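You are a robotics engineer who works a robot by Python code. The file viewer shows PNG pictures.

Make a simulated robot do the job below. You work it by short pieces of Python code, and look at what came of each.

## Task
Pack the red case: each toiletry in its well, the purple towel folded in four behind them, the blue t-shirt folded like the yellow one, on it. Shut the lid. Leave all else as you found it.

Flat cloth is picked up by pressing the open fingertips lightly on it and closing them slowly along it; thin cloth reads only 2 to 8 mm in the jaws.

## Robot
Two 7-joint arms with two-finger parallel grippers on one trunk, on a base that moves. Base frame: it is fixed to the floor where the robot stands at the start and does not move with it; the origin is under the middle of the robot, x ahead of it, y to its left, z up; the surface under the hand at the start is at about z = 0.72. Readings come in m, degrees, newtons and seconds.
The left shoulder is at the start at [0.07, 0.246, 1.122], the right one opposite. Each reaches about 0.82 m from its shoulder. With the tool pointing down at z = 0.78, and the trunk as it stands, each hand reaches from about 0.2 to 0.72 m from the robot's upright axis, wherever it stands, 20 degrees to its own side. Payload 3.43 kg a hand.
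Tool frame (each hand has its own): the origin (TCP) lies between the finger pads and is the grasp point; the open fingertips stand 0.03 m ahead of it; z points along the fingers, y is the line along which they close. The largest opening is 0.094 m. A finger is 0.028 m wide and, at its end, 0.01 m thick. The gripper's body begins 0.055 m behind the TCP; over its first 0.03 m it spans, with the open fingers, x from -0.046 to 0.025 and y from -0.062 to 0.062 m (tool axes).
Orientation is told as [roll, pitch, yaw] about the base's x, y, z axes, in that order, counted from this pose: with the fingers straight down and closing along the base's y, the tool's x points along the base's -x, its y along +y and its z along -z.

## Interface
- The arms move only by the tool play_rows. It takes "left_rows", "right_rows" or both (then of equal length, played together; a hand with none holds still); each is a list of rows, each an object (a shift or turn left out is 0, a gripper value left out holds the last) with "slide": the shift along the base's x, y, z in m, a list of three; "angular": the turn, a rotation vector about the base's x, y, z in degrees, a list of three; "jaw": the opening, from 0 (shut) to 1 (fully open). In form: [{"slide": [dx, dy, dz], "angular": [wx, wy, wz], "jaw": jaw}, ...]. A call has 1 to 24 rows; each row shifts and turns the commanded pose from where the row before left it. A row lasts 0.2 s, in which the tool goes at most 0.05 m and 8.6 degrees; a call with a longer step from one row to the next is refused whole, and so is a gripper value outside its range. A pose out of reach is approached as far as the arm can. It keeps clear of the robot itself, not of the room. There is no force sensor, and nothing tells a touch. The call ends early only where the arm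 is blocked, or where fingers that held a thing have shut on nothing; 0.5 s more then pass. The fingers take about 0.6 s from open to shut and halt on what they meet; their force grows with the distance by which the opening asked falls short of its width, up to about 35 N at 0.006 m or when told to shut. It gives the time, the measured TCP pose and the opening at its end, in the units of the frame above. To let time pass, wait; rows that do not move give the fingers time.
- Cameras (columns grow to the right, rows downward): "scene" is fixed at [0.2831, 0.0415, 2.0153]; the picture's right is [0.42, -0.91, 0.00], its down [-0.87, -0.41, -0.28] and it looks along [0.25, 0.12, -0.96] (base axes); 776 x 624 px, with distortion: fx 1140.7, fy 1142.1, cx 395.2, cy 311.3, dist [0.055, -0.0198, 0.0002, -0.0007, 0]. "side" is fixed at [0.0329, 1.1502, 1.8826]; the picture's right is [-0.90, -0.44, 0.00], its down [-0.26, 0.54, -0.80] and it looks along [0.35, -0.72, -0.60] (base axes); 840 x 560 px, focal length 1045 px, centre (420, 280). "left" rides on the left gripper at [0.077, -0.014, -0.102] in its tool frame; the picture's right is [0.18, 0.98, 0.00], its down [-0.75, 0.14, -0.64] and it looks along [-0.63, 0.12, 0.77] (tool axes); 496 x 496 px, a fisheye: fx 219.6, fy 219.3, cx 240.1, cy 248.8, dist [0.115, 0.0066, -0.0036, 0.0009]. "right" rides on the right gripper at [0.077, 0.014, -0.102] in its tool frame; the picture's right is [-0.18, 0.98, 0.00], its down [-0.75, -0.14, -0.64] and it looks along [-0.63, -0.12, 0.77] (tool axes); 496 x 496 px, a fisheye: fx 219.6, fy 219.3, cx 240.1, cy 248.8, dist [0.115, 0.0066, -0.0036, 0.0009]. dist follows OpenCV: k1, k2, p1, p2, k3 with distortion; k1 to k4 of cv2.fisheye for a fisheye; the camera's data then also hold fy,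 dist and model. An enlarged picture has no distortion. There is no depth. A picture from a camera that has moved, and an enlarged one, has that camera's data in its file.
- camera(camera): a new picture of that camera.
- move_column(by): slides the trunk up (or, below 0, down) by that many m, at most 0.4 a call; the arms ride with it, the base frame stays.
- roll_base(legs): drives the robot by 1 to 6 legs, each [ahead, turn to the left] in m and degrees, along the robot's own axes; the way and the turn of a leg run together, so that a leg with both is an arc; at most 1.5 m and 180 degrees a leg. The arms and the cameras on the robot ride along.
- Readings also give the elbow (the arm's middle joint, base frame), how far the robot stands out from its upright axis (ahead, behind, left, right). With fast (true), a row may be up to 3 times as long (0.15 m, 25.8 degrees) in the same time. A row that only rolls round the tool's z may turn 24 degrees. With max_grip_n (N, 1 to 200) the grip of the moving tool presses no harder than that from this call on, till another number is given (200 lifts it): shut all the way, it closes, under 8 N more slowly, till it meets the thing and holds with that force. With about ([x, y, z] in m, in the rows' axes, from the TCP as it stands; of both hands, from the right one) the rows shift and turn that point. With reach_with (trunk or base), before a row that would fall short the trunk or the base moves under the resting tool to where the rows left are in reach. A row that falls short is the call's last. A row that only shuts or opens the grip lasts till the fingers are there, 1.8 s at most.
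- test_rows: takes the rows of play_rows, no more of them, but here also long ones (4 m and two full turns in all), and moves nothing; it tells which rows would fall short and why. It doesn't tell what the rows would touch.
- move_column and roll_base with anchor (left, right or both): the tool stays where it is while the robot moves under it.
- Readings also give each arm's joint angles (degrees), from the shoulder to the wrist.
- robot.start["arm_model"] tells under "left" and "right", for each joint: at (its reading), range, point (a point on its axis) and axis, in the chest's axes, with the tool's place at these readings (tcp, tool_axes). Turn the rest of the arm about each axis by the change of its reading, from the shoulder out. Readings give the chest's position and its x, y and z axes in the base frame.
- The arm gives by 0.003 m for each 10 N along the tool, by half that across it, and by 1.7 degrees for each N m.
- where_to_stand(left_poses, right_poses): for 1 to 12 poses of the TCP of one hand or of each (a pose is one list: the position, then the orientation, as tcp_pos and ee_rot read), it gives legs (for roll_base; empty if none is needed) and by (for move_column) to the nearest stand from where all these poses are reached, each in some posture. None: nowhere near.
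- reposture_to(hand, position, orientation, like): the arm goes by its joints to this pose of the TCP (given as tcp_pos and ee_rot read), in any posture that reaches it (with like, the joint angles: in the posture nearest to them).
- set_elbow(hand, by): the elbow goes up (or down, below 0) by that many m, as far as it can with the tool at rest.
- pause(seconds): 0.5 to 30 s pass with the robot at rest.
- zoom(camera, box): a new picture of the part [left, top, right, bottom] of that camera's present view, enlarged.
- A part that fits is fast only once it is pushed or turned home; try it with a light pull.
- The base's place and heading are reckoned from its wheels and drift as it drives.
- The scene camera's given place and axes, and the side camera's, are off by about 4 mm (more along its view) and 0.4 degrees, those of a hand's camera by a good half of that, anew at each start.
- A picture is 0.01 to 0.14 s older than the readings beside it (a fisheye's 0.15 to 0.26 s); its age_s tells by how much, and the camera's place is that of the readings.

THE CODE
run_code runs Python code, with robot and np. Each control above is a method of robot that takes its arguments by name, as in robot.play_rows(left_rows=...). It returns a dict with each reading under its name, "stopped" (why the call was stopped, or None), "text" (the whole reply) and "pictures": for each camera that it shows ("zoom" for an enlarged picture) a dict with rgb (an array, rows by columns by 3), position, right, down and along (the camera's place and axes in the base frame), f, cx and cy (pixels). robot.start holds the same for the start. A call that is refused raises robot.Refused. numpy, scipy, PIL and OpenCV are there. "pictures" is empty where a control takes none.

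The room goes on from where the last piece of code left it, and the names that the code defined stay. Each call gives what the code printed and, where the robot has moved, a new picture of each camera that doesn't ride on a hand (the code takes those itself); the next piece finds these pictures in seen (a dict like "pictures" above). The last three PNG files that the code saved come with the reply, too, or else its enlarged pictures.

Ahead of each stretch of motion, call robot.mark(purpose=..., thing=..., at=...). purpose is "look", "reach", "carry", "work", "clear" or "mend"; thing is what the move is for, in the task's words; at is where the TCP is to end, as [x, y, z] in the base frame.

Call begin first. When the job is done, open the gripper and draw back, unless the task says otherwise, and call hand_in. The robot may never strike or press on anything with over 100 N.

Request:
begin()

```text
The code runs in /workdir/runs/start0.
time_s: 0.0
left_tcp_pos: [0.4719, 0.3218, 1.1235]
left_ee_rot: [0.0, 0.0, 0.0]
left_width: 0.0941
left_joint angles: [162.0, -18.7, -27.7, 99.1, 51.3, -88.2, -4.5]
left_elbow: [0.181, 0.167, 1.379]
right_tcp_pos: [0.4818, -0.0862, 1.047]
right_ee_rot: [0.0, -0.1, -0.1]
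right_width: 0.0941
right_joint angles: [137.9, 22.3, 51.4, 97.8, 107.6, 86.9, -151.9]
right_elbow: [0.269, -0.335, 1.315]
trunk travel left (down, up): [-0.702, 0.138]
robot x, y, heading: [-0.0008, -0.0014, -0.1]
stands out: [0.54, 0.27, 0.38, 0.41]
chest position: [0.0002, 0.0, 1.1223]
chest axes: [[1.0, 0.0, -0.0002], [0.0, 1.0, 0.0], [0.0002, 0.0, 1.0]]
at 0 s; pictures: scene, side
```

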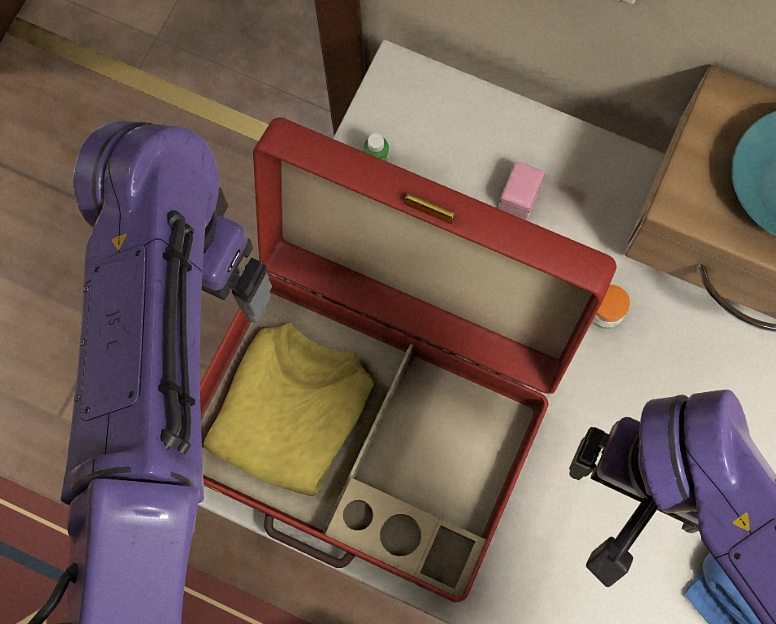

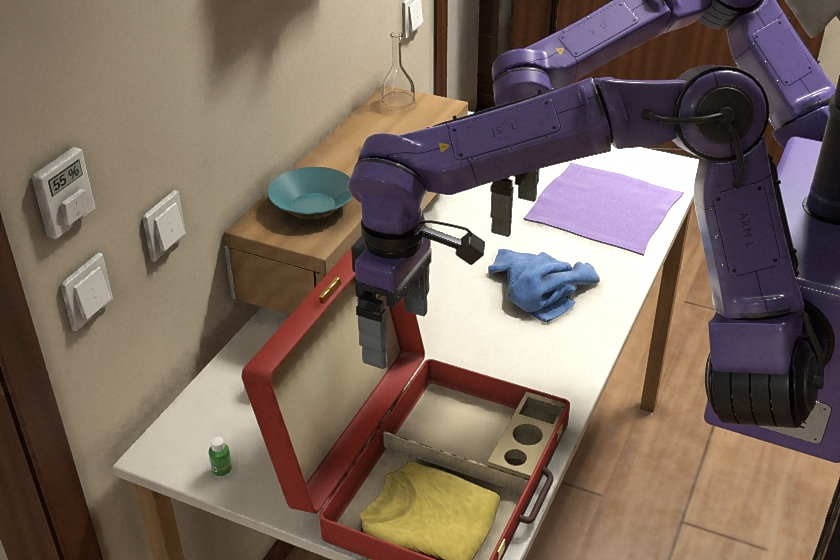

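```python
import json, os
from PIL import Image
print(os.getcwd())
print({k:(v if k not in('pictures',) else list(v.keys())) for k,v in robot.start.items()})
P={}
for c in ['left','right']:
    r=robot.camera(camera=c)
    P[c]=r['pictures'][c]
    print(c,{k:v for k,v in P[c].items() if k!='rgb'})
    Image.fromarray(P[c]['rgb']).resize((992,992),Image.LANCZOS).save(c+'.png')
for c in ['scene','side']:
    print(c,{k:v for k,v in robot.start['pictures'][c].items() if k!='rgb'})
```

```text
/workdir/runs/start0
{'stopped': None, 'text': 'time_s: 0.0\nleft_tcp_pos: [0.4719, 0.3218, 1.1235]\nleft_ee_rot: [0.0, 0.0, 0.0]\nleft_width: 0.0941\nleft_joint angles: [162.0, -18.7, -27.7, 99.1, 51.3, -88.2, -4.5]\nleft_elbow: [0.181, 0.167, 1.379]\nright_tcp_pos: [0.4818, -0.0862, 1.047]\nright_ee_rot: [0.0, -0.1, -0.1]\nright_width: 0.0941\nright_joint angles: [137.9, 22.3, 51.4, 97.8, 107.6, 86.9, -151.9]\nright_elbow: [0.269, -0.335, 1.315]\ntrunk travel left (down, up): [-0.702, 0.138]\nrobot x, y, heading: [-0.0008, -0.0014, -0.1]\nstands out: [0.54, 0.27, 0.38, 0.41]\nchest position: [0.0002, 0.0, 1.1223]\nchest axes: [[1.0, 0.0, -0.0002], [0.0, 1.0, 0.0], [0.0002, 0.0, 1.0]]', 'time_s': 0.0, 'left_tcp_pos': [0.4719, 0.3218, 1.1235], 'left_ee_rot': [0.0, 0.0, 0.0], 'left_width': 0.0941, 'left_joint angles': [162.0, -18.7, -27.7, 99.1, 51.3, -88.2, -4.5], 'left_elbow': [0.181, 0.167, 1.379], 'right_tcp_pos': [0.4818, -0.0862, 1.047], 'right_ee_rot': [0.0, -0.1, -0.1], 'right_width': 0.0941, 'right_joint angles': [137.9, 22.3, 51.4, 97.8, 107.6, 86.9, -151.9], 'right_elbow': [0.269, -0.335, 1.315], 'trunk travel left (down, up)': [-0.702, 0.138], 'robot x, y, heading': [-0.0008, -0.0014, -0.1], 'stands out': [0.54, 0.27, 0.38, 0.41], 'chest position': [0.0002, 0.0, 1.1223], 'chest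 axes': [[1.0, 0.0, -0.0002], [0.0, 1.0, 0.0], [0.0002, 0.0, 1.0]], 'pictures': ['scene', 'right', 'left', 'side'], 'arm_model': {'left': {'at': [161.97, -18.7, -27.73, 99.11, 51.32, -88.2, -4.52], 'range': [[-66.0, 170.0], [-23.0, 147.0], [-147.0, 147.0], [2.0, 144.0], [-164.0, 164.0], [-164.0, 164.0], [-172.0, 172.0]], 'point': [[0.0698, 0.1771, 0.0001], [0.0698, 0.2463, 0.0001], [0.0953, 0.2185, 0.0783], [0.181, 0.1666, 0.257], [0.2826, 0.2113, 0.2535], [0.4714, 0.3218, 0.1914], [0.4714, 0.3219, 0.1364]], 'axis': [[0.0, -1.0, 0.0], [-0.951, 0.0, 0.3093], [-0.293, 0.3206, -0.9008], [-0.3548, 0.8384, 0.4138], [-0.8302, -0.486, 0.2729], [0.0674, -0.8636, 0.4997], [-0.0006, -0.0006, 1.0]], 'slides': [False, False, False, False, False, False, False], 'tcp': [0.4715, 0.3219, 0.0014], 'tool_axes': [[-1.0, 0.0006, -0.0006], [0.0006, 1.0, 0.0006], [0.0006, 0.0006, -1.0]]}, 'right': {'at': [137.85, 22.3, 51.37, 97.82, 107.6, 86.85, -151.88], 'range': [[-66.0, 170.0], [-23.0, 147.0], [-147.0, 147.0], [2.0, 144.0], [-164.0, 164.0], [-164.0, 164.0], [-172.0, 172.0]], 'point': [[0.0698, -0.177, 0.0001], [0.0698, -0.2462, 0.0001], [0.1237, -0.2792, 0.0597], [0.2692, -0.3347, 0.1928], [0.3512, -0.2607, 0.1811], [0.4811, -0.0861, 0.115], [0.4812, -0.0861, 0.06]], 'axis': [[0.0, -1.0, 0.0], [0.7415, 0.0, -0.6709], [0.6207, -0.3794, 0.6861], [-0.4203, 0.5776, 0.6998], [0.5712, 0.7677, -0.2906], [-0.4063, 0.7643, -0.5008], [0.0014, -0.0001, -1.0]], 'slides': [False, False, False, False, False, False, False], 'tcp': [0.4814, -0.0862, -0.075], 'tool_axes': [[-1.0, 0.0015, -0.0014], [0.0015, 1.0, -0.0001], [0.0014, -0.0001, -1.0]]}}}
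left {'position': array([0.3949, 0.308 , 1.225 ]), 'right': array([-1.829e-01,  9.831e-01, -4.000e-04]), 'down': array([0.7527, 0.1404, 0.6432]), 'along': array([ 0.6324,  0.1173, -0.7658]), 'f': 219.6, 'cx': 240.1, 'cy': 248.8, 'fy': 219.3, 'dist': array([ 0.115 ,  0.0066, -0.0036,  0.0009]), 'model': 'fisheye', 'age_s': 0.2}
right {'position': array([ 0.4049, -0.0715,  1.1501]), 'right': array([ 1.861e-01,  9.825e-01, -5.000e-04]), 'down': array([ 0.7518, -0.1421,  0.6439]), 'along': array([ 0.6326, -0.1202, -0.7651]), 'f': 219.6, 'cx': 240.1, 'cy': 248.8, 'fy': 219.3, 'dist': array([ 0.115 ,  0.0066, -0.0036,  0.0009]), 'model': 'fisheye', 'age_s': 0.166}
scene {'position': array([0.2831, 0.0415, 2.0153]), 'right': array([ 0.4234, -0.906 ,  0.    ]), 'down': array([-0.8707, -0.4069, -0.2764]), 'along': array([ 0.2504,  0.117 , -0.961 ]), 'f': 1140.7, 'cx': 395.2, 'cy': 311.3, 'fy': 1142.1, 'dist': array([ 0.055 , -0.0198,  0.0002, -0.0007,  0.    ]), 'model': 'radial', 'age_s': 0.1}
side {'position': array([0.0329, 1.1502, 1.8826]), 'right': array([-0.8985, -0.439 ,  0.    ]), 'down': array([-0.2643,  0.541 , -0.7984]), 'along': array([ 0.3505, -0.7174, -0.6021]), 'f': 1045.0, 'cx': 420.0, 'cy': 280.0, 'age_s': 0.117}
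at 0 s; pictures: left.png, right.png
```

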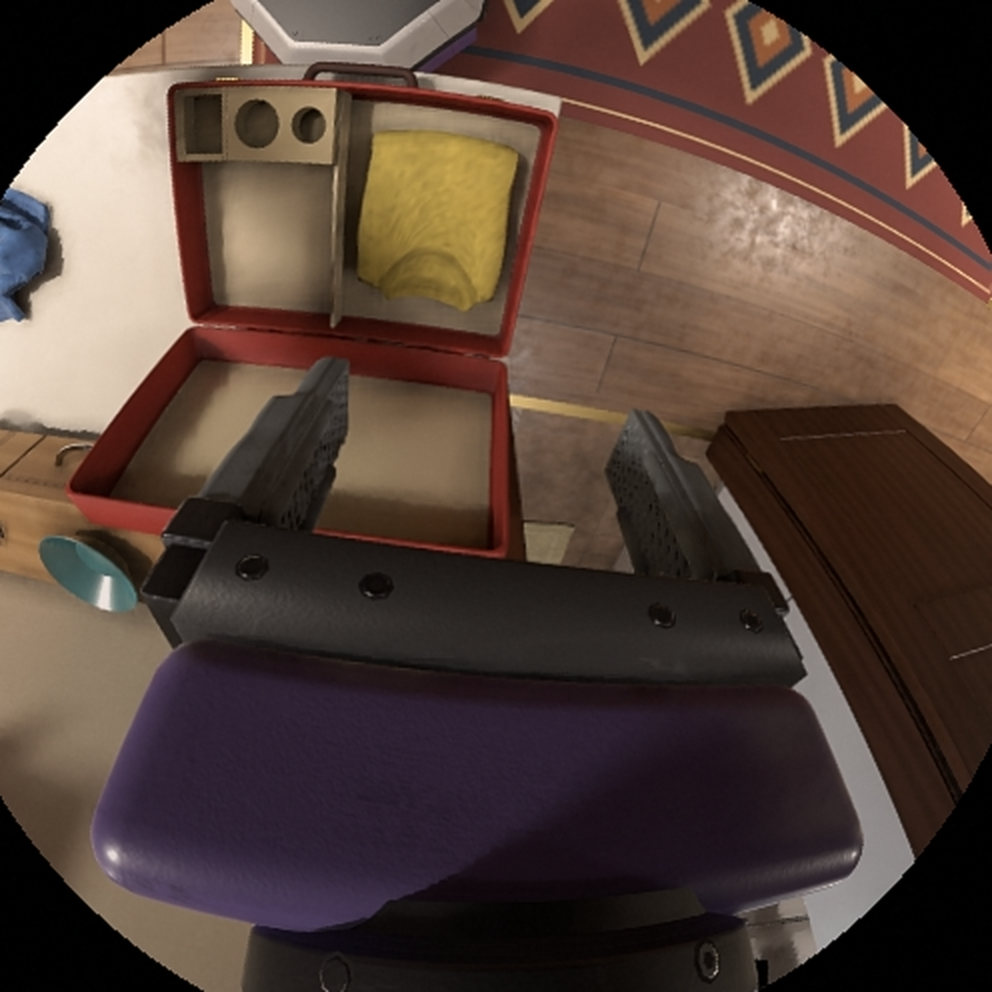

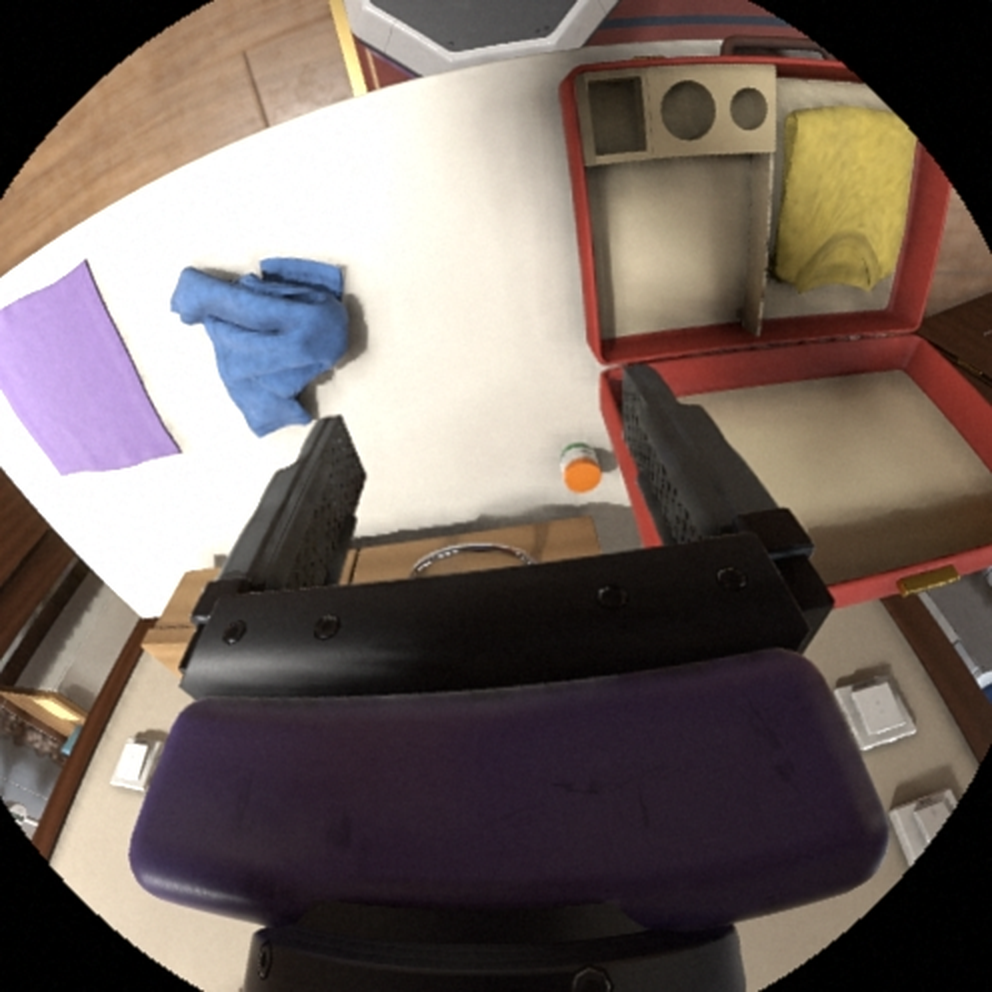

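```python
import cv2
from scipy.spatial.transform import Rotation as Rot
np.set_printoptions(precision=4,suppress=True)
S0=robot.start['pictures']
def ray(p,u,v):
    fy=p.get('fy',p['f']); K=np.array([[p['f'],0,p['cx']],[0,fy,p['cy']],[0,0,1.]])
    m=p.get('model')
    pt=np.array([[[u,v]]],float)
    if m=='fisheye':
        x=(u-p['cx'])/p['f']; y=(v-p['cy'])/fy; rd=np.hypot(x,y); k=p['dist']; th=rd
        for i in range(30):
            f=th*(1+k[0]*th**2+k[1]*th**4+k[2]*th**6+k[3]*th**8)-rd
            df=1+3*k[0]*th**2+5*k[1]*th**4+7*k[2]*th**6+9*k[3]*th**8
            th-=f/df
        c=np.array([x/rd*np.sin(th),y/rd*np.sin(th),np.cos(th)])
    elif m=='radial':
        x,y=cv2.undistortPoints(pt,K,np.array(p['dist']))[0,0]; c=np.array([x,y,1])
    else:
        c=np.array([(u-p['cx'])/p['f'],(v-p['cy'])/fy,1])
    d=c[0]*np.array(p['right'])+c[1]*np.array(p['down'])+c[2]*np.array(p['along'])
    return np.array(p['position'],float),d/np.linalg.norm(d)
def hit(p,u,v,z):
    o,d=ray(p,u,v); return o+d*(z-o[2])/d[2]
def proj(p,X):
    X=np.atleast_2d(np.array(X,float))-p['position']
    c=np.stack([X@p['right'],X@p['down'],X@p['along']],1)
    fy=p.get('fy',p['f']); m=p.get('model')
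    if m=='fisheye':
        r=np.hypot(c[:,0],c[:,1])+1e-12; th=np.arctan2(r,c[:,2]); k=p['dist']
        td=th*(1+k[0]*th**2+k[1]*th**4+k[2]*th**6+k[3]*th**8)
        x=c[:,0]/r*td;y=c[:,1]/r*td
    else:
        x=c[:,0]/c[:,2];y=c[:,1]/c[:,2]
        if m=='radial':
            k1,k2,p1,p2,k3=p['dist']; r2=x*x+y*y; g=1+k1*r2+k2*r2**2+k3*r2**3
            x,y=x*g+2*p1*x*y+p2*(r2+2*x*x),y*g+p1*(r2+2*y*y)+2*p2*x*y
    return np.stack([x*p['f']+p['cx'],y*fy+p['cy']],1)
def tri(*obs):
    A=np.zeros((3,3));b=np.zeros(3);R=[]
    for p,u,v in obs:
        o,d=ray(p,u,v);M=np.eye(3)-np.outer(d,d);A+=M;b+=M@o;R.append((o,M))
    X=np.linalg.solve(A,b)
    return X,[round(float(np.linalg.norm(M@(X-o))),4) for o,M in R]
def zoom(c,box,name=None):
    r=robot.zoom(camera=c,box=box); p=r['pictures']['zoom']
    if name: Image.fromarray(p['rgb']).save(name+'.png')
    return p
Z1=zoom('scene',[340,110,660,350],'z1')
Z2=zoom('scene',[180,280,560,620],'z2')
Z3=zoom('side',[170,220,610,560],'z3')
for z in (Z1,Z2,Z3): print(z['rgb'].shape,{k:v for k,v in z.items() if k!='rgb'})
```

```text
(628, 776, 3) {'position': array([0.2831, 0.0415, 2.0153]), 'right': array([ 0.4234, -0.906 ,  0.    ]), 'down': array([-0.8707, -0.4069, -0.2764]), 'along': array([ 0.2504,  0.117 , -0.961 ]), 'f': 2772.0, 'cx': 134.1, 'cy': 511.0, 'age_s': 0.1}
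(628, 776, 3) {'position': array([0.2831, 0.0415, 2.0153]), 'right': array([ 0.4234, -0.906 ,  0.    ]), 'down': array([-0.8707, -0.4069, -0.2764]), 'along': array([ 0.2504,  0.117 , -0.961 ]), 'f': 2119.2, 'cx': 434.4, 'cy': 57.9, 'age_s': 0.1}
(560, 840, 3) {'position': array([0.0329, 1.1502, 1.8826]), 'right': array([-0.8985, -0.439 ,  0.    ]), 'down': array([-0.2643,  0.541 , -0.7984]), 'along': array([ 0.3505, -0.7174, -0.6021]), 'f': 1721.1, 'cx': 469.4, 'cy': 98.8, 'age_s': 0.117}
at 0 s; pictures: z1.png, z2.png, z3.png
```

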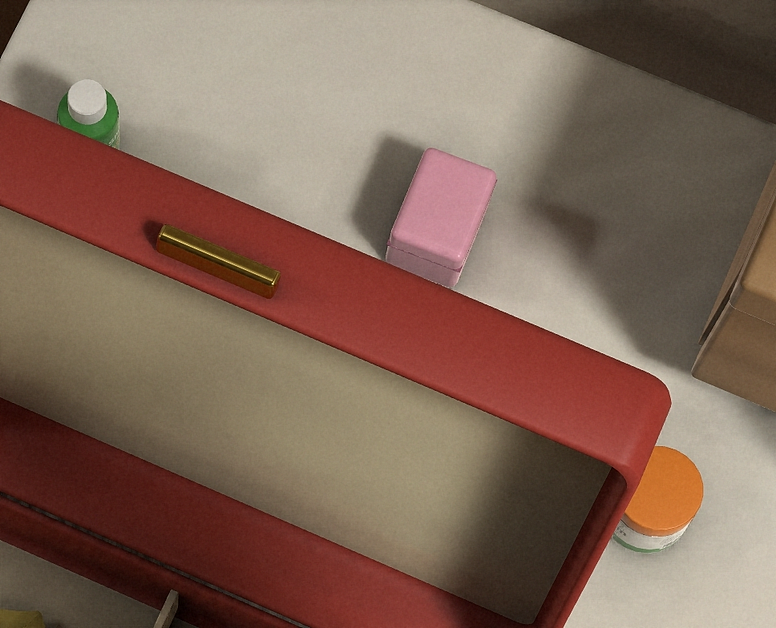

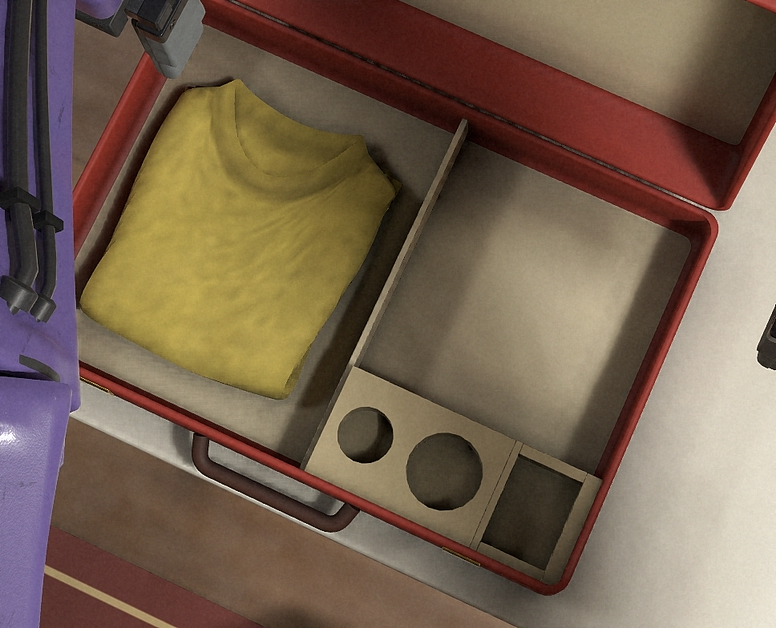

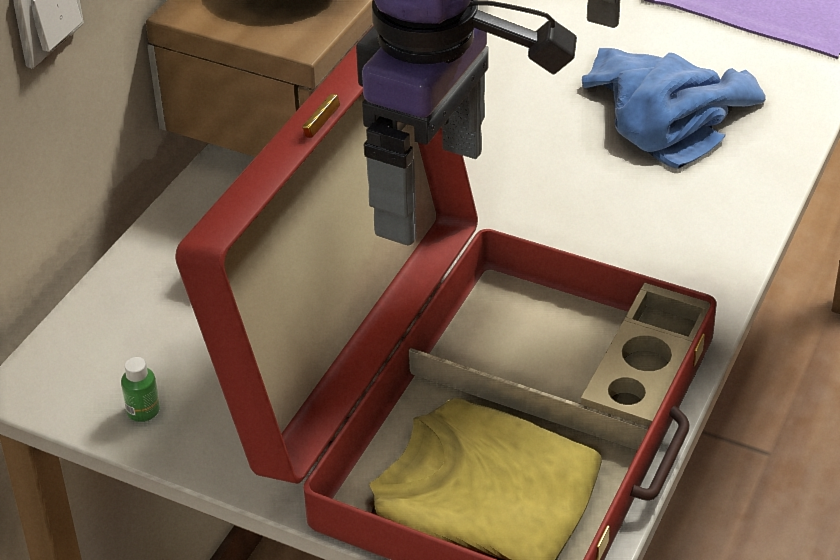

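```python
Z4=zoom('side',[470,220,630,340],'z4')
Z5=zoom('side',[500,130,720,280],'z5')
Z6=zoom('right',[60,100,200,240],'z6')
sc=S0['scene'];sd=S0['side'];L=P['left'];R=P['right']
def show(n,*o):
    X,e=tri(*o);print(n,X,e);return X
show('well small',(Z2,365,435),(Z3,626,391),(L,309/2,125/2),(R,748/2,108/2))
show('well big',(Z2,444,471),(Z3,646,353),(L,257/2,124/2),(R,688/2,110/2))
show('rect c1',(Z2,519,455),(Z3,633,318))
show('rect c2',(Z2,583,484),(Z3,646,292))
show('rect c3',(Z2,544,571),(Z3,703,308))
show('rect c4',(Z2,481,541),(Z3,689,337))
show('bottle cap',(Z1,87,98),(Z3,135,365))
show('jar top',(Z1,662,488),(R,582/2,475/2))
show('divider back',(Z2,464,120),(Z3,411,350))
show('case BR',(Z2,715,218),(Z3,483,231))
show('case FR',(Z2,558,590),(Z3,714,298))
show('clasp',(Z1,219,252),(Z3,321,112))
show('table corner',(sc,386,41),(sd,114,467))
show('lid top L',(sc,275,120),(sd,243,372))
```

```text
well small [0.376  0.1407 0.7634] [0.0109, 0.0034, 0.0068, 0.0035]
well big [0.377  0.0899 0.7632] [0.0106, 0.0033, 0.0064, 0.0038]
rect c1 [0.408  0.0462 0.7563] [0.0047, 0.0047]
rect c2 [0.4098 0.0055 0.7537] [0.0037, 0.0037]
rect c3 [0.3538 0.0058 0.7568] [0.0047, 0.0047]
rect c4 [0.3534 0.0457 0.755 ] [0.0052, 0.0052]
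bottle cap [0.7862 0.3029 0.7621] [0.0048, 0.0048]
jar top [ 0.7239 -0.02    0.7555] [0.0078, 0.0078]
divider back [0.5811 0.1616 0.7431] [0.005, 0.005]
case BR [ 0.5866 -0.0028  0.7565] [0.005, 0.005]
case FR [ 0.3474 -0.0057  0.7625] [0.0045, 0.0045]
clasp [0.6505 0.1775 1.0073] [0.004, 0.004]
table corner [0.9441 0.3644 0.6936] [0.0061, 0.0061]
lid top L [0.6756 0.3558 0.9859] [0.0028, 0.0028]
at 0 s; pictures: z4.png, z5.png, z6.png
```

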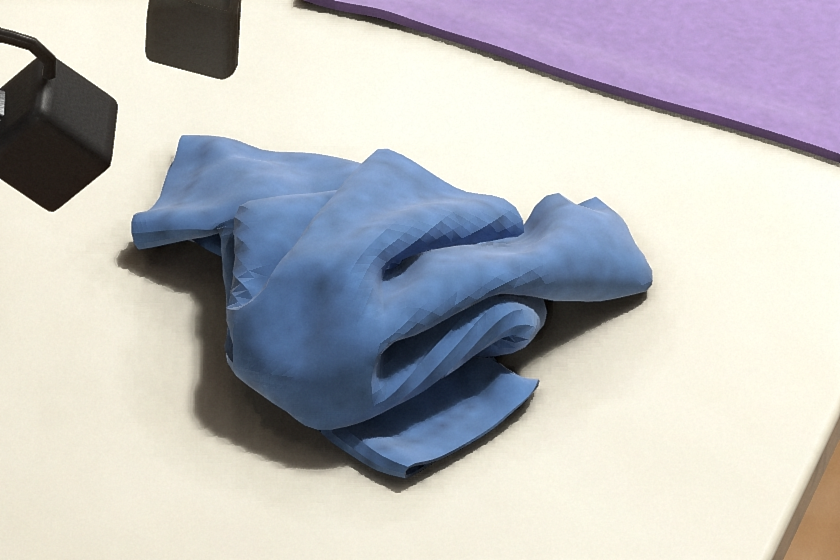

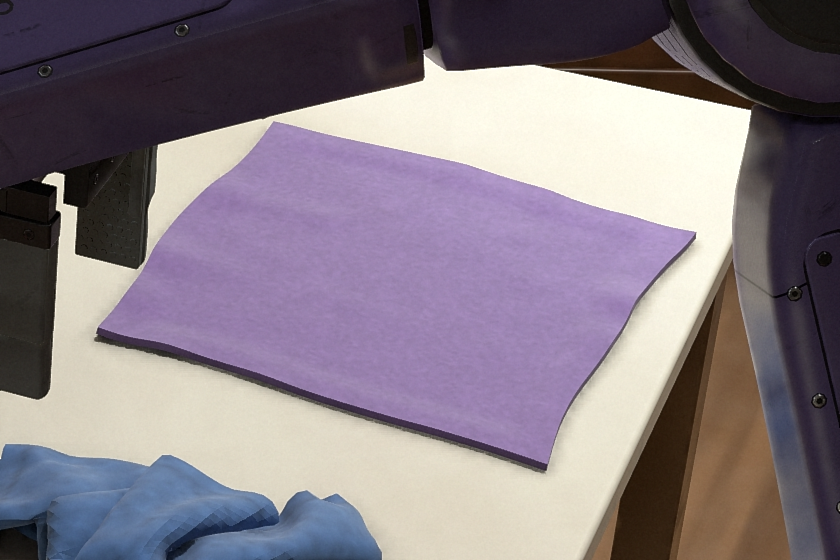

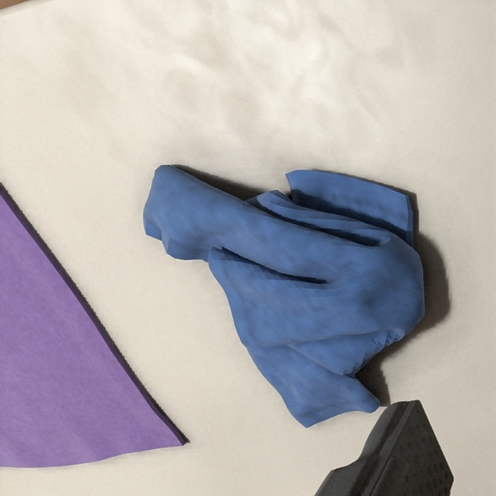

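```python
A1=zoom('scene',[315,470,495,610],'a1')
A2=zoom('side',[455,380,605,480],'a2')
A3=zoom('right',[275,10,405,140],'a3')
```

```text
at 0 s; pictures: a1.png, a2.png, a3.png
```

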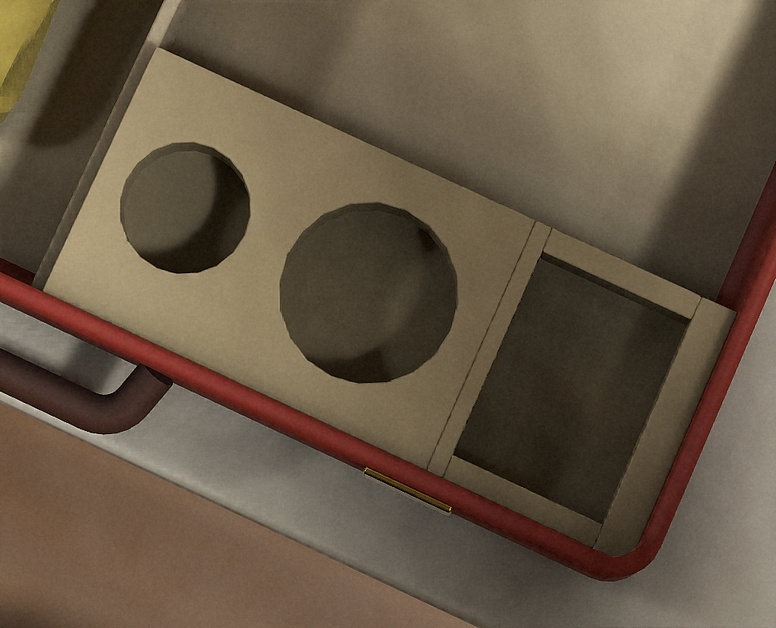

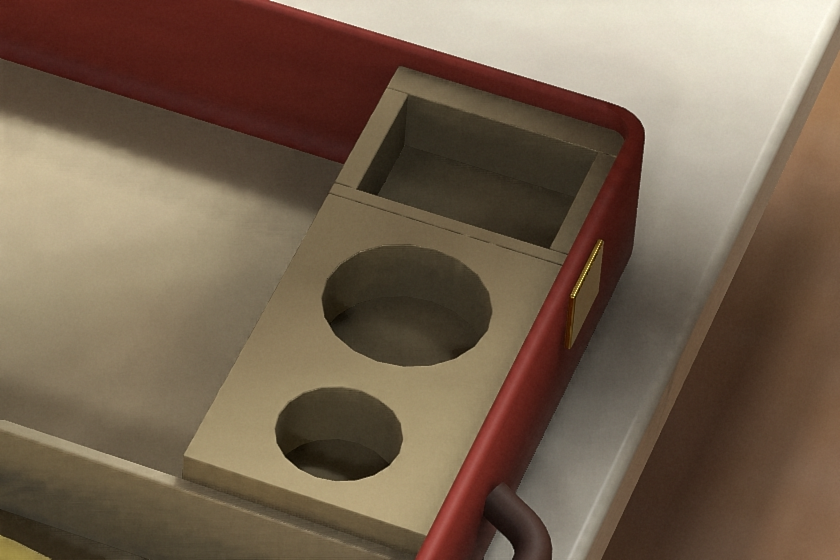

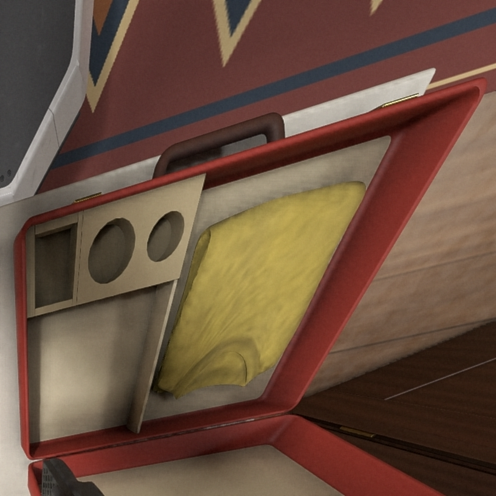

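```python
A4=zoom('left',[80,20,190,130],'a4')
A5=zoom('side',[340,250,460,380],'a5')
A6=zoom('scene',[200,240,320,340],'a6')
```

```text
at 0 s; pictures: a4.png, a5.png, a6.png
```

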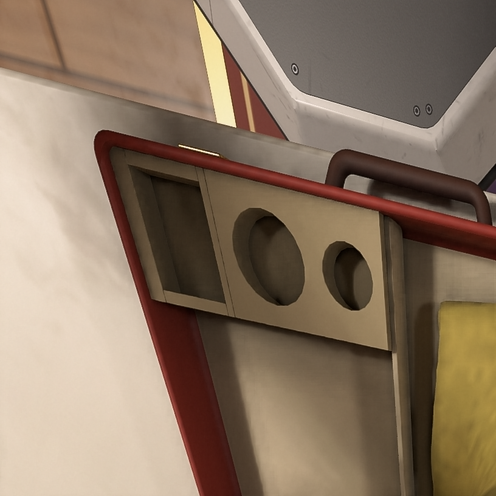

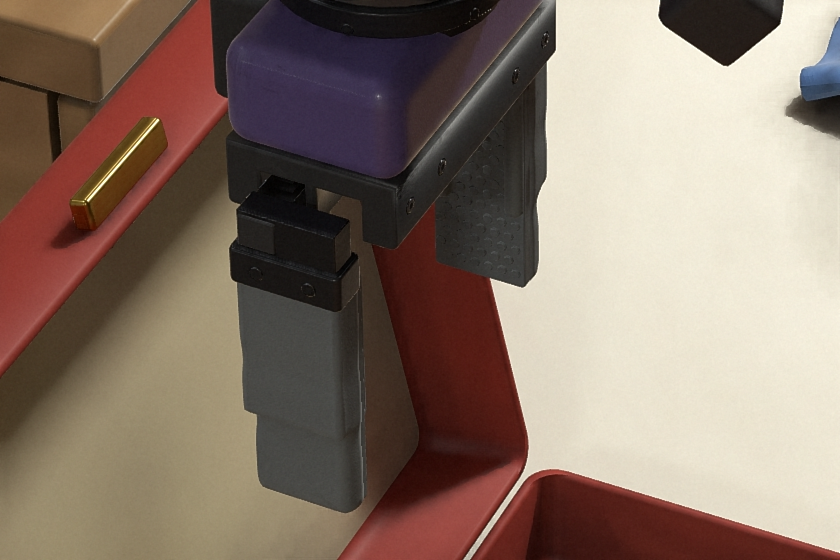

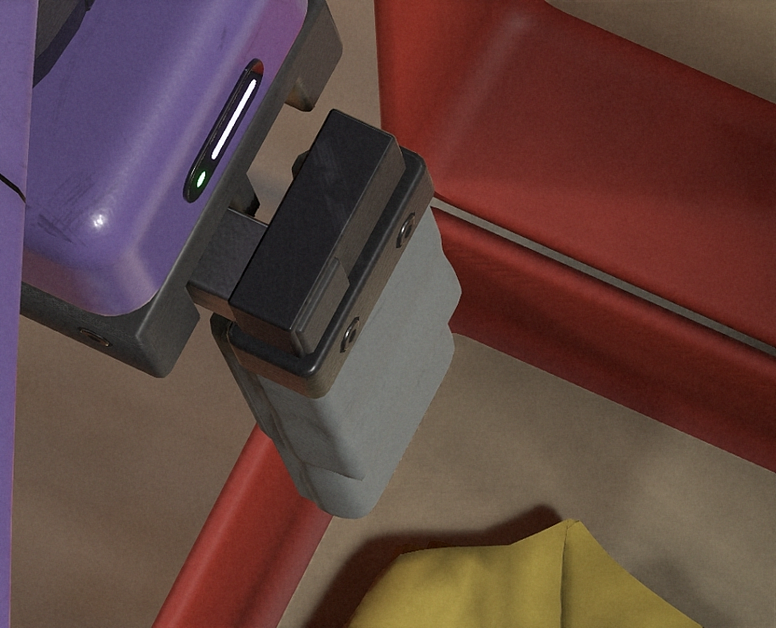

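```python
from scipy.optimize import least_squares
def eeR(rpy): return Rot.from_euler('xyz',rpy,degrees=True).as_matrix()@np.diag([-1.,1,-1])
for p,n in [(sc,'scene'),(Z1,'scene'),(Z2,'scene'),(A1,'scene'),(A6,'scene'),(sd,'side'),(Z3,'side'),(Z4,'side'),(Z5,'side'),(A2,'side'),(A5,'side'),(L,'left'),(A4,'left'),(R,'right'),(A3,'right'),(Z6,'right')]: p['cam']=n
tl=np.array(robot.start['left_tcp_pos']);tr=np.array(robot.start['right_tcp_pos'])
Rl=eeR(robot.start['left_ee_rot']);Rr=eeR(robot.start['right_ee_rot'])
print('fing',proj(A5,[tl+Rl@[0.014,0.057,0.03],tl+Rl@[-0.014,0.057,0.03],tl+Rl@[0.014,-0.047,0.03],tl+Rl@[-0.014,-0.047,0.03]]))
print(proj(A6,[tl+Rl@[0.014,-0.057,0.03],tl+Rl@[-0.014,-0.057,0.03],tl+Rl@[0.014,-0.047,0.03]]))
print(proj(Z5,[tr+Rr@[0.014,0.057,0.03],tr+Rr@[-0.014,0.057,0.03],tr+Rr@[0.014,-0.047,0.03],tr+Rr@[-0.014,-0.047,0.03]]))
B1=zoom('left',[140,160,200,220],'b1');B2=zoom('left',[290,185,350,245],'b2');B3=zoom('scene',[560,410,660,500],'b3')
print(proj(B1,[tl+Rl@[0.014,-0.047,0.03],tl+Rl@[0.014,-0.057,0.03],tl+Rl@[-0.014,-0.047,0.03]]))
print(proj(B2,[tl+Rl@[0.014,0.047,0.03],tl+Rl@[0.014,0.057,0.03],tl+Rl@[-0.014,0.047,0.03]]))
print(proj(B3,[tr+Rr@[0.014,0.057,0.03],tr+Rr@[-0.014,0.057,0.03]]))
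```

```text
fing [[340.9821 512.8763]
 [246.9662 481.6477]
 [514.9652 287.7389]
 [425.1548 260.1076]]
[[273.5871 536.3185]
 [369.0459 353.8093]
 [206.7673 505.6715]]
[[ 36.3262 401.0732]
 [-29.8749 383.0518]
 [133.2178 270.9463]
 [ 69.5001 254.559 ]]
[[276.0845 217.4739]
 [156.3587 196.7996]
 [282.2033 490.1701]]
[[155.2551 203.1074]
 [256.5966 220.6071]
 [ 49.8954 439.7198]]
[[ 27.0481 463.2352]
 [113.8539 261.269 ]]
at 0 s; pictures: b1.png, b2.png, b3.png
```

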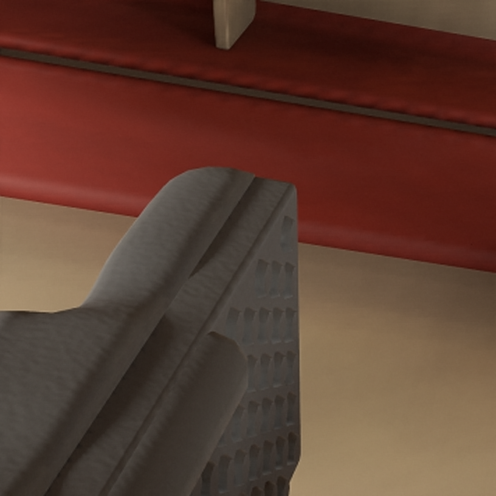

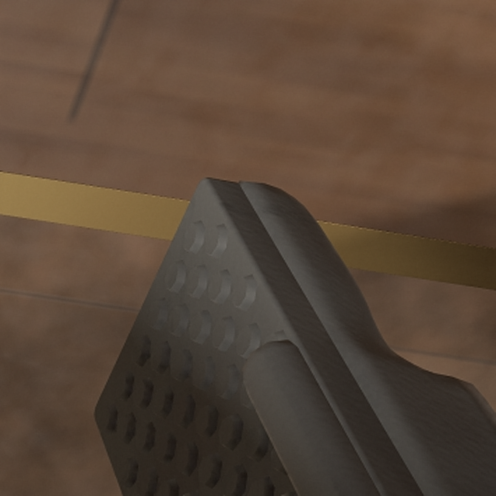

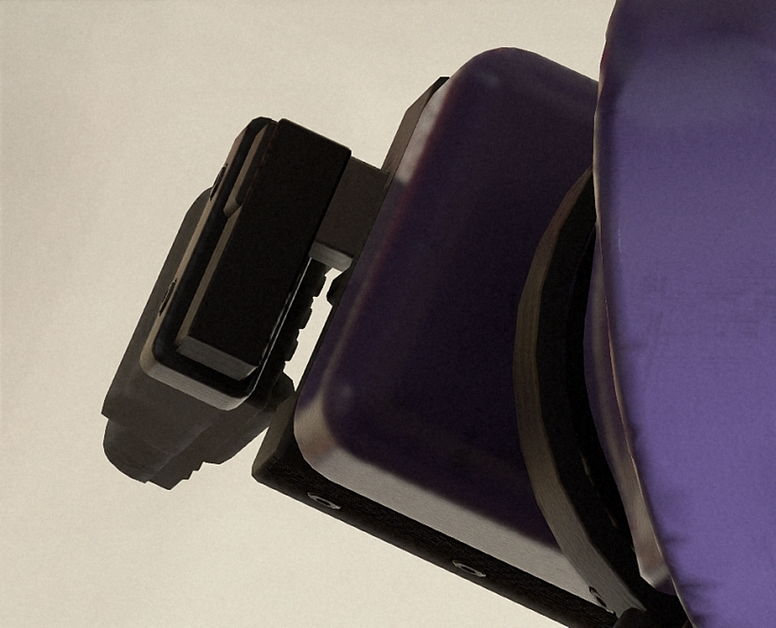

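```python
B4=zoom('right',[135,190,195,250],'b4');B5=zoom('right',[290,160,350,220],'b5');B6=zoom('side',[470,160,570,245],'b6')
print(proj(B4,[tr+Rr@[0.014,-0.047,0.03],tr+Rr@[-0.014,-0.047,0.03]]))
print(proj(B5,[tr+Rr@[0.014,0.047,0.03],tr+Rr@[-0.014,0.047,0.03]]))
print(proj(B6,[tr+Rr@[0.014,0.057,0.03],tr+Rr@[-0.014,0.057,0.03],tr+Rr@[0.014,-0.047,0.03],tr+Rr@[-0.014,-0.047,0.03]]))
```

```text
[[300.0635 152.6567]
 [406.7944 392.418 ]]
[[131.9113 214.1052]
 [127.6852 479.0667]]
[[335.8369 510.1397]
 [219.011  478.3372]
 [506.8228 280.5031]
 [394.3793 251.5842]]
at 0 s; pictures: b4.png, b5.png, b6.png
```

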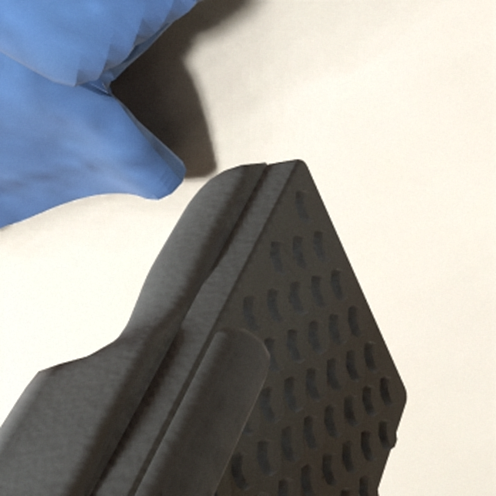

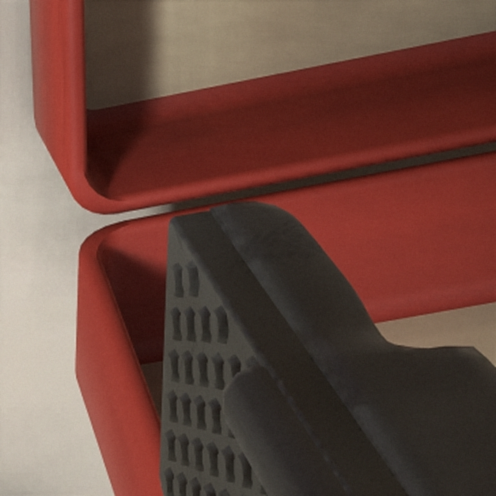

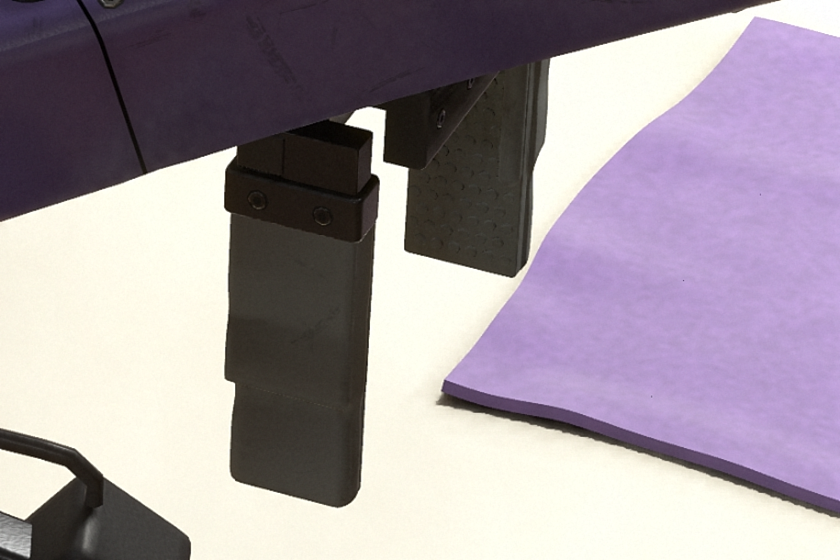

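```python
for p,n in [(B1,'left'),(B2,'left'),(B3,'scene'),(B4,'right'),(B5,'right'),(B6,'side')]: p['cam']=n
CAL={n:np.zeros(6) for n in ['scene','side','left','right']}
def corr(p,c=None):
    c=CAL[p['cam']] if c is None else c
    M=np.stack([p['right'],p['down'],p['along']],1)
    q=dict(p); M2=M@Rot.from_rotvec(c[3:]).as_matrix()
    q['position']=np.array(p['position'])+M@c[:3]; q['right'],q['down'],q['along']=M2.T
    return q
feat={
'ws':[(A1,185.5,207.5),(A2,339,434),(A3,165,236),(A4,347.5,276)],
'wb':[(A1,369,293),(A2,407,305),(A3,111.5,251),(A4,268,257)],
'rBL':[(A1,541,252),(A2,357,187),(A4,225,304),(A3,73,300)],
'rBR':[(A1,692,320),(A2,408,94),(A4,163,290),(A3,35,308)],
'rFR':[(A1,602,523),(A2,597,152),(A4,130,165),(A3,35,235)],
'rFL':[(A1,453,455),(A2,551,247),(A4,199,183),(A3,77,224)],
'bBL':[(A1,160,47),(A2,183,455),(A4,388,350),(A3,180,278)],
'div':[(Z2,464,120),(Z3,411,350),(B1,223,47),(A3,136,431)],
'cap':[(Z1,87,98),(Z3,135,365)],
'tow':[(B6,444,380),(Z6,187,442)],
'tabFL':[(A3,435,69),(L,561/2,98/2)],
'tabBL':[(sc,386,41),(sd,114,467)],
}
known=[(A5,526,288,tl+Rl@[0.014,-0.047,0.03]),(A5,436,261,tl+Rl@[-0.014,-0.047,0.03]),
(B6,516,277,tr+Rr@[0.014,-0.047,0.03]),(B6,404,250,tr+Rr@[-0.014,-0.047,0.03]),
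(B1,297,184,tl+Rl@[0.014,-0.047,0.03]),(B1,301,465,tl+Rl@[-0.014,-0.047,0.03]),(B2,207,178,tl+Rl@[0.014,0.047,0.03]),(B2,94,413,tl+Rl@[-0.014,0.047,0.03]),
(B4,302,159,tr+Rr@[0.014,-0.047,0.03]),(B4,408,398,tr+Rr@[-0.014,-0.047,0.03]),(B5,170,216,tr+Rr@[0.014,0.047,0.03]),(B5,160,480,tr+Rr@[-0.014,0.047,0.03]),
(A6,362,523,tl+Rl@[0.014,-0.057,0.03]),(A6,458,345,tl+Rl@[-0.014,-0.057,0.03]),]
names=list(feat);cn=list(CAL)
def resid(x):
    C={n:x[6*i:6*i+6] for i,n in enumerate(cn)};r=[]
    for n in cn:
        s=(0.004,np.radians(.4)) if n in('scene','side') else (0.0024,np.radians(.24))
        r+=list(C[n][:3]/s[0])+list(C[n][3:]/s[1])
    for i,n in enumerate(names):
        X=x[24+3*i:27+3*i]
        for p,u,v in feat[n]: r+=list((proj(corr(p,C[p['cam']]),X)[0]-[u,v])/1.5)
    for p,u,v,X in known:
        d=np.linalg.norm(X-p['position']); r+=list((proj(corr(p,C[p['cam']]),X)[0]-[u,v])/(2+p['f']*0.0009/d))
    return np.array(r)
x0=np.r_[np.zeros(24),np.concatenate([tri(*feat[n])[0] for n in names])]
sol=least_squares(resid,x0,loss='soft_l1',x_scale=0.003)
for i,n in enumerate(cn): CAL[n]=sol.x[6*i:6*i+6];print(n,CAL[n][:3],np.degrees(CAL[n][3:]))
for i,n in enumerate(names): print(n,sol.x[24+3*i:27+3*i],tri(*[(corr(p),u,v) for p,u,v in feat[n]])[1])
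print(np.round(resid(sol.x)[-28:],1))
```

```text
scene [-0.0034 -0.0018 -0.0045] [-0.1705 -0.4504 -0.3531]
side [-0.0015 -0.0009  0.    ] [-0.0312 -0.053   0.4989]
left [-0.0028  0.0016  0.0038] [-0.1037 -0.1185 -0.0561]
right [-0.0017 -0.0009  0.0027] [-0.0695  0.0905 -0.122 ]
ws [0.3764 0.1428 0.7621] [0.0004, 0.0003, 0.0004, 0.0002]
wb [0.3771 0.0918 0.7623] [0.0003, 0.0005, 0.0003, 0.0005]
rBL [0.4052 0.057  0.763 ] [0.0008, 0.0005, 0.0002, 0.0013]
rBR [0.4062 0.0157 0.7619] [0.0001, 0.0001, 0.0001, 0.0002]
rFR [0.3513 0.0154 0.762 ] [0.0001, 0.0004, 0.0005, 0.0002]
rFL [0.3505 0.0556 0.7622] [0.0005, 0.0008, 0.0002, 0.001]
bBL [0.4101 0.1666 0.7618] [0.0008, 0.0002, 0.0004, 0.0006]
div [0.576  0.1724 0.7535] [0.0014, 0.0009, 0.0008, 0.0019]
cap [0.7767 0.3142 0.7776] [0.0001, 0.0001]
tow [ 0.6095 -0.4933  0.7305] [0.0006, 0.0006]
tabFL [0.3132 0.3673 0.716 ] [0.0005, 0.0005]
tabBL [0.9312 0.376  0.7132] [0.0006, 0.0006]
[ 0.   0.1 -0.   0.1 -0.1 -0.5 -0.2 -0.6  0.1 -0.2  0.1 -0.  -0.2 -0.3
 -0.3  0.7  0.4 -0.5  0.6 -0.1 -1.  -0.2 -0.9  0.3 -0.2 -0.1 -0.3 -0.4]
at 0 s; pictures: none, as the robot has not moved
```

```python
def zc(c,box,name=None):
    p=zoom(c,box,name);p['cam']=c;return corr(p)
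C1=zc('side',[190,425,255,485],'c1');C2=zc('scene',[480,150,570,230],'c2');C3=zc('right',[270,212,312,254],'c3')
a1,a2,a3,a4=map(corr,(A1,A2,A3,A4))
zt=0.762
print('small dia',np.linalg.norm(hit(a1,121,207,zt)-hit(a1,250,207,zt)),np.linalg.norm(hit(a1,185,142,zt)-hit(a1,185,273,zt)))
print('big dia',np.linalg.norm(hit(a1,280,293,zt)-hit(a1,458,293,zt)),np.linalg.norm(hit(a1,369,203,zt)-hit(a1,369,384,zt)))
# depth: rect well corner back-right bottom seen at A2 (405,146)
for z in (0.745,0.74,0.735,0.73,0.725): print(z,proj(a2,[0.4062,0.0157,z]))
```

```text
small dia 0.0326210315324027 0.032774887386995286
big dia 0.04478086618613773 0.04484814096674157
0.745 [[405.0337 138.2502]]
0.74 [[404.0592 151.264 ]]
0.735 [[403.0883 164.2299]]
0.73 [[402.1209 177.1481]]
0.725 [[401.1571 190.0189]]
at 0 s; pictures: c1.png, c2.png, c3.png
```

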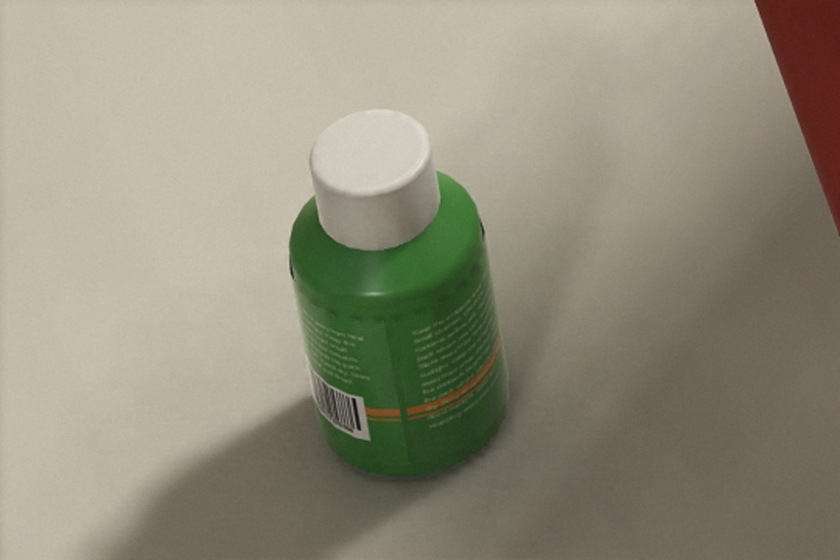

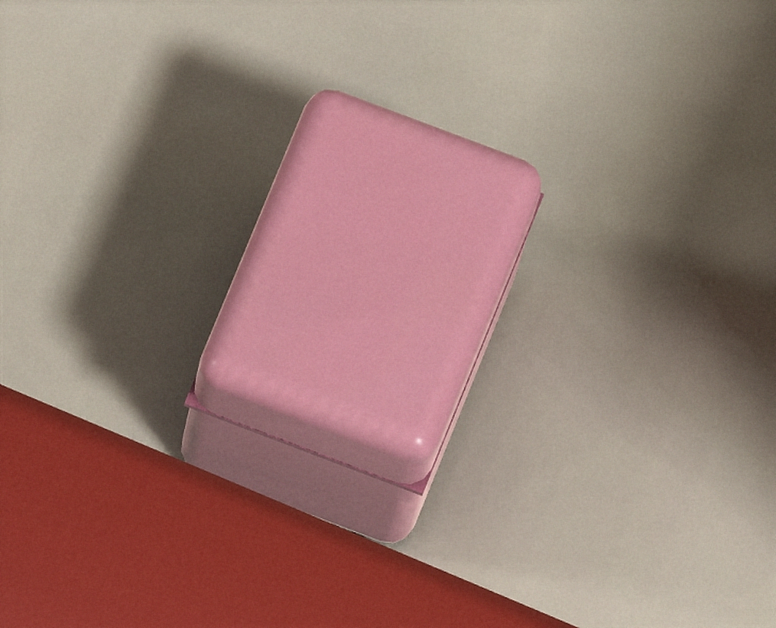

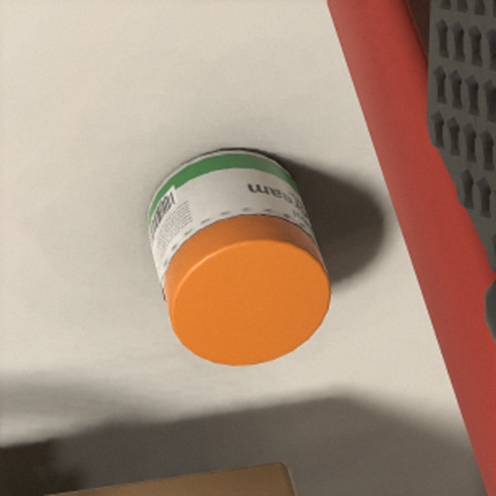

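```python
z1,z2,z3,z4,z5,z6=map(corr,(Z1,Z2,Z3,Z4,Z5,Z6)); scc,sdc,Lc,Rc=map(corr,(sc,sd,L,R))
cap=show('cap top',(C1,371,152),(z1,87,98))
d=np.linalg.norm(cap-C1['position']);print('cap dia',122*d/C1['f']/1.0,'body dia',196*d/C1['f'])
for z in (0.725,0.72,0.715):
    t=np.linspace(0,2*np.pi,60);c=proj(C1,np.c_[cap[0]+.0145*np.cos(t),cap[1]+.0145*np.sin(t),z+0*t]);print(z,c[np.argmax(c[:,1])],c[:,0].min(),c[:,0].max())
jar=show('jar top',(C3,249,302),(z1,662,488))
print('jar dia',np.linalg.norm(hit(C3,168,305,jar[2])-hit(C3,330,298,jar[2])),np.linalg.norm(hit(z1,662,446,jar[2])-hit(z1,662,529,jar[2])))
for z in (0.725,0.72,0.715):
    c=proj(C3,np.c_[jar[0]+.0195*np.cos(t),jar[1]+.0195*np.sin(t),z+0*t]);print(z,c[np.argmin(c[:,1])])
print('box bottom corner',hit(C2,404,549,0.72),hit(C2,177,461,0.72))
for z in (0.745,0.75,0.755,0.76): print(z,hit(C2,421,494,z),hit(C2,184,406,z),hit(C2,544,194,z))
for z in (0.755,0.76,0.765,0.77): print(z,hit(C2,428,462,z),hit(C2,195,372,z),hit(C2,546,167,z),hit(C2,315,80,z))
show('lid top-left outer',(scc,277,119),(z3,178,252));show('lid rim left',(scc,256,153),(z3,222,262))
show('clasp',(z1,219,248),(z3,321,110))
show('hinge R',(z2,722,210),(z3,480,228),(Rc,603/2,366/2))
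show('hinge L',(z3,305,482),(Lc,508/2,356/2))
show('case FL',(a3,484,78),(Lc,557/2,115/2))
show('case FR',(a1,630,575),(a2,640,112))
show('shelf corner',(scc,637,222),(z3,150,22)); show('shelf low',(scc,627,253),(z3,165,130))
for n,(u,v) in dict(a=(98,329),b=(547,464),c=(696,233),d=(274,122)).items(): print('towel',n,hit(z5,u,v,0.726))
print('table far',hit(z5,750,110,0.72),hit(z5,540,66,0.72),hit(z5,590,555,0.72))
```

```text
cap top [0.7764 0.314  0.7784] [0.0, 0.0]
cap dia 0.01966161194455373 body dia 0.031587507714201074
0.725 [399.2051 455.6001] 321.0222821965258 504.4519288483575
0.72 [403.0663 477.2018] 325.01110639053877 508.07783049696104
0.715 [406.9125 498.7197] 328.9845415902662 511.6897755881114
jar top [ 0.7194 -0.0147  0.7609] [0.0004, 0.0004]
jar dia 0.042347052154599614 0.040961492806400095
0.725 [233.109  165.1263]
0.72 [229.9199 155.0012]
0.715 [226.7785 145.0278]
box bottom corner [0.7847 0.1162 0.72  ] [0.7829 0.1536 0.72  ]
0.745 [0.7843 0.116  0.745 ] [0.7819 0.1542 0.745 ] [0.837  0.1187 0.745 ]
0.75 [0.7823 0.1157 0.75  ] [0.7799 0.1538 0.75  ] [0.8348 0.1184 0.75  ]
0.755 [0.7803 0.1155 0.755 ] [0.778  0.1533 0.755 ] [0.8327 0.1181 0.755 ]
0.76 [0.7783 0.1152 0.76  ] [0.776  0.1529 0.76  ] [0.8305 0.1178 0.76  ]
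0.755 [0.7855 0.1166 0.755 ] [0.7837 0.1541 0.755 ] [0.8368 0.1196 0.755 ] [0.8349 0.157  0.755 ]
0.76 [0.7835 0.1163 0.76  ] [0.7817 0.1536 0.76  ] [0.8346 0.1193 0.76  ] [0.8327 0.1565 0.76  ]
0.765 [0.7815 0.116  0.765 ] [0.7797 0.1532 0.765 ] [0.8324 0.119  0.765 ] [0.8305 0.1561 0.765 ]
0.77 [0.7795 0.1157 0.77  ] [0.7777 0.1528 0.77  ] [0.8303 0.1187 0.77  ] [0.8283 0.1556 0.77  ]
lid top-left outer [0.6698 0.3647 0.9949] [0.0001, 0.0001]
lid rim left [0.6279 0.3652 1.0008] [0.0011, 0.0011]
clasp [0.6444 0.1881 1.0189] [0.0014, 0.0014]
hinge R [0.5856 0.0082 0.7679] [0.0032, 0.0015, 0.0021]
hinge L [0.5707 0.3664 0.7794] [0.0019, 0.0019]
case FL [0.335  0.3615 0.7624] [0.0003, 0.0003]
case FR [0.343  0.0042 0.7709] [0.0005, 0.0005]
shelf corner [0.8341 0.0338 0.9253] [0.0827, 0.0827]
shelf low [0.8497 0.0219 0.7834] [0.0778, 0.0778]
towel a [ 0.6111 -0.4985  0.726 ]
towel b [ 0.3602 -0.4799  0.726 ]
towel c [ 0.3473 -0.7276  0.726 ]
towel d [ 0.5974 -0.7426  0.726 ]
table far [ 0.3544 -0.8824  0.72  ] [ 0.4792 -0.8804  0.72  ] [ 0.3211 -0.4223  0.72  ]
at 0 s; pictures: none, as the robot has not moved
```

```python
D1=zc('scene',[560,40,776,360],'d1');D2=zc('side',[200,80,480,330],'d2');D3=zc('scene',[190,310,390,505],'d3')
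```

```text
at 0 s; pictures: d1.png, d2.png, d3.png
```

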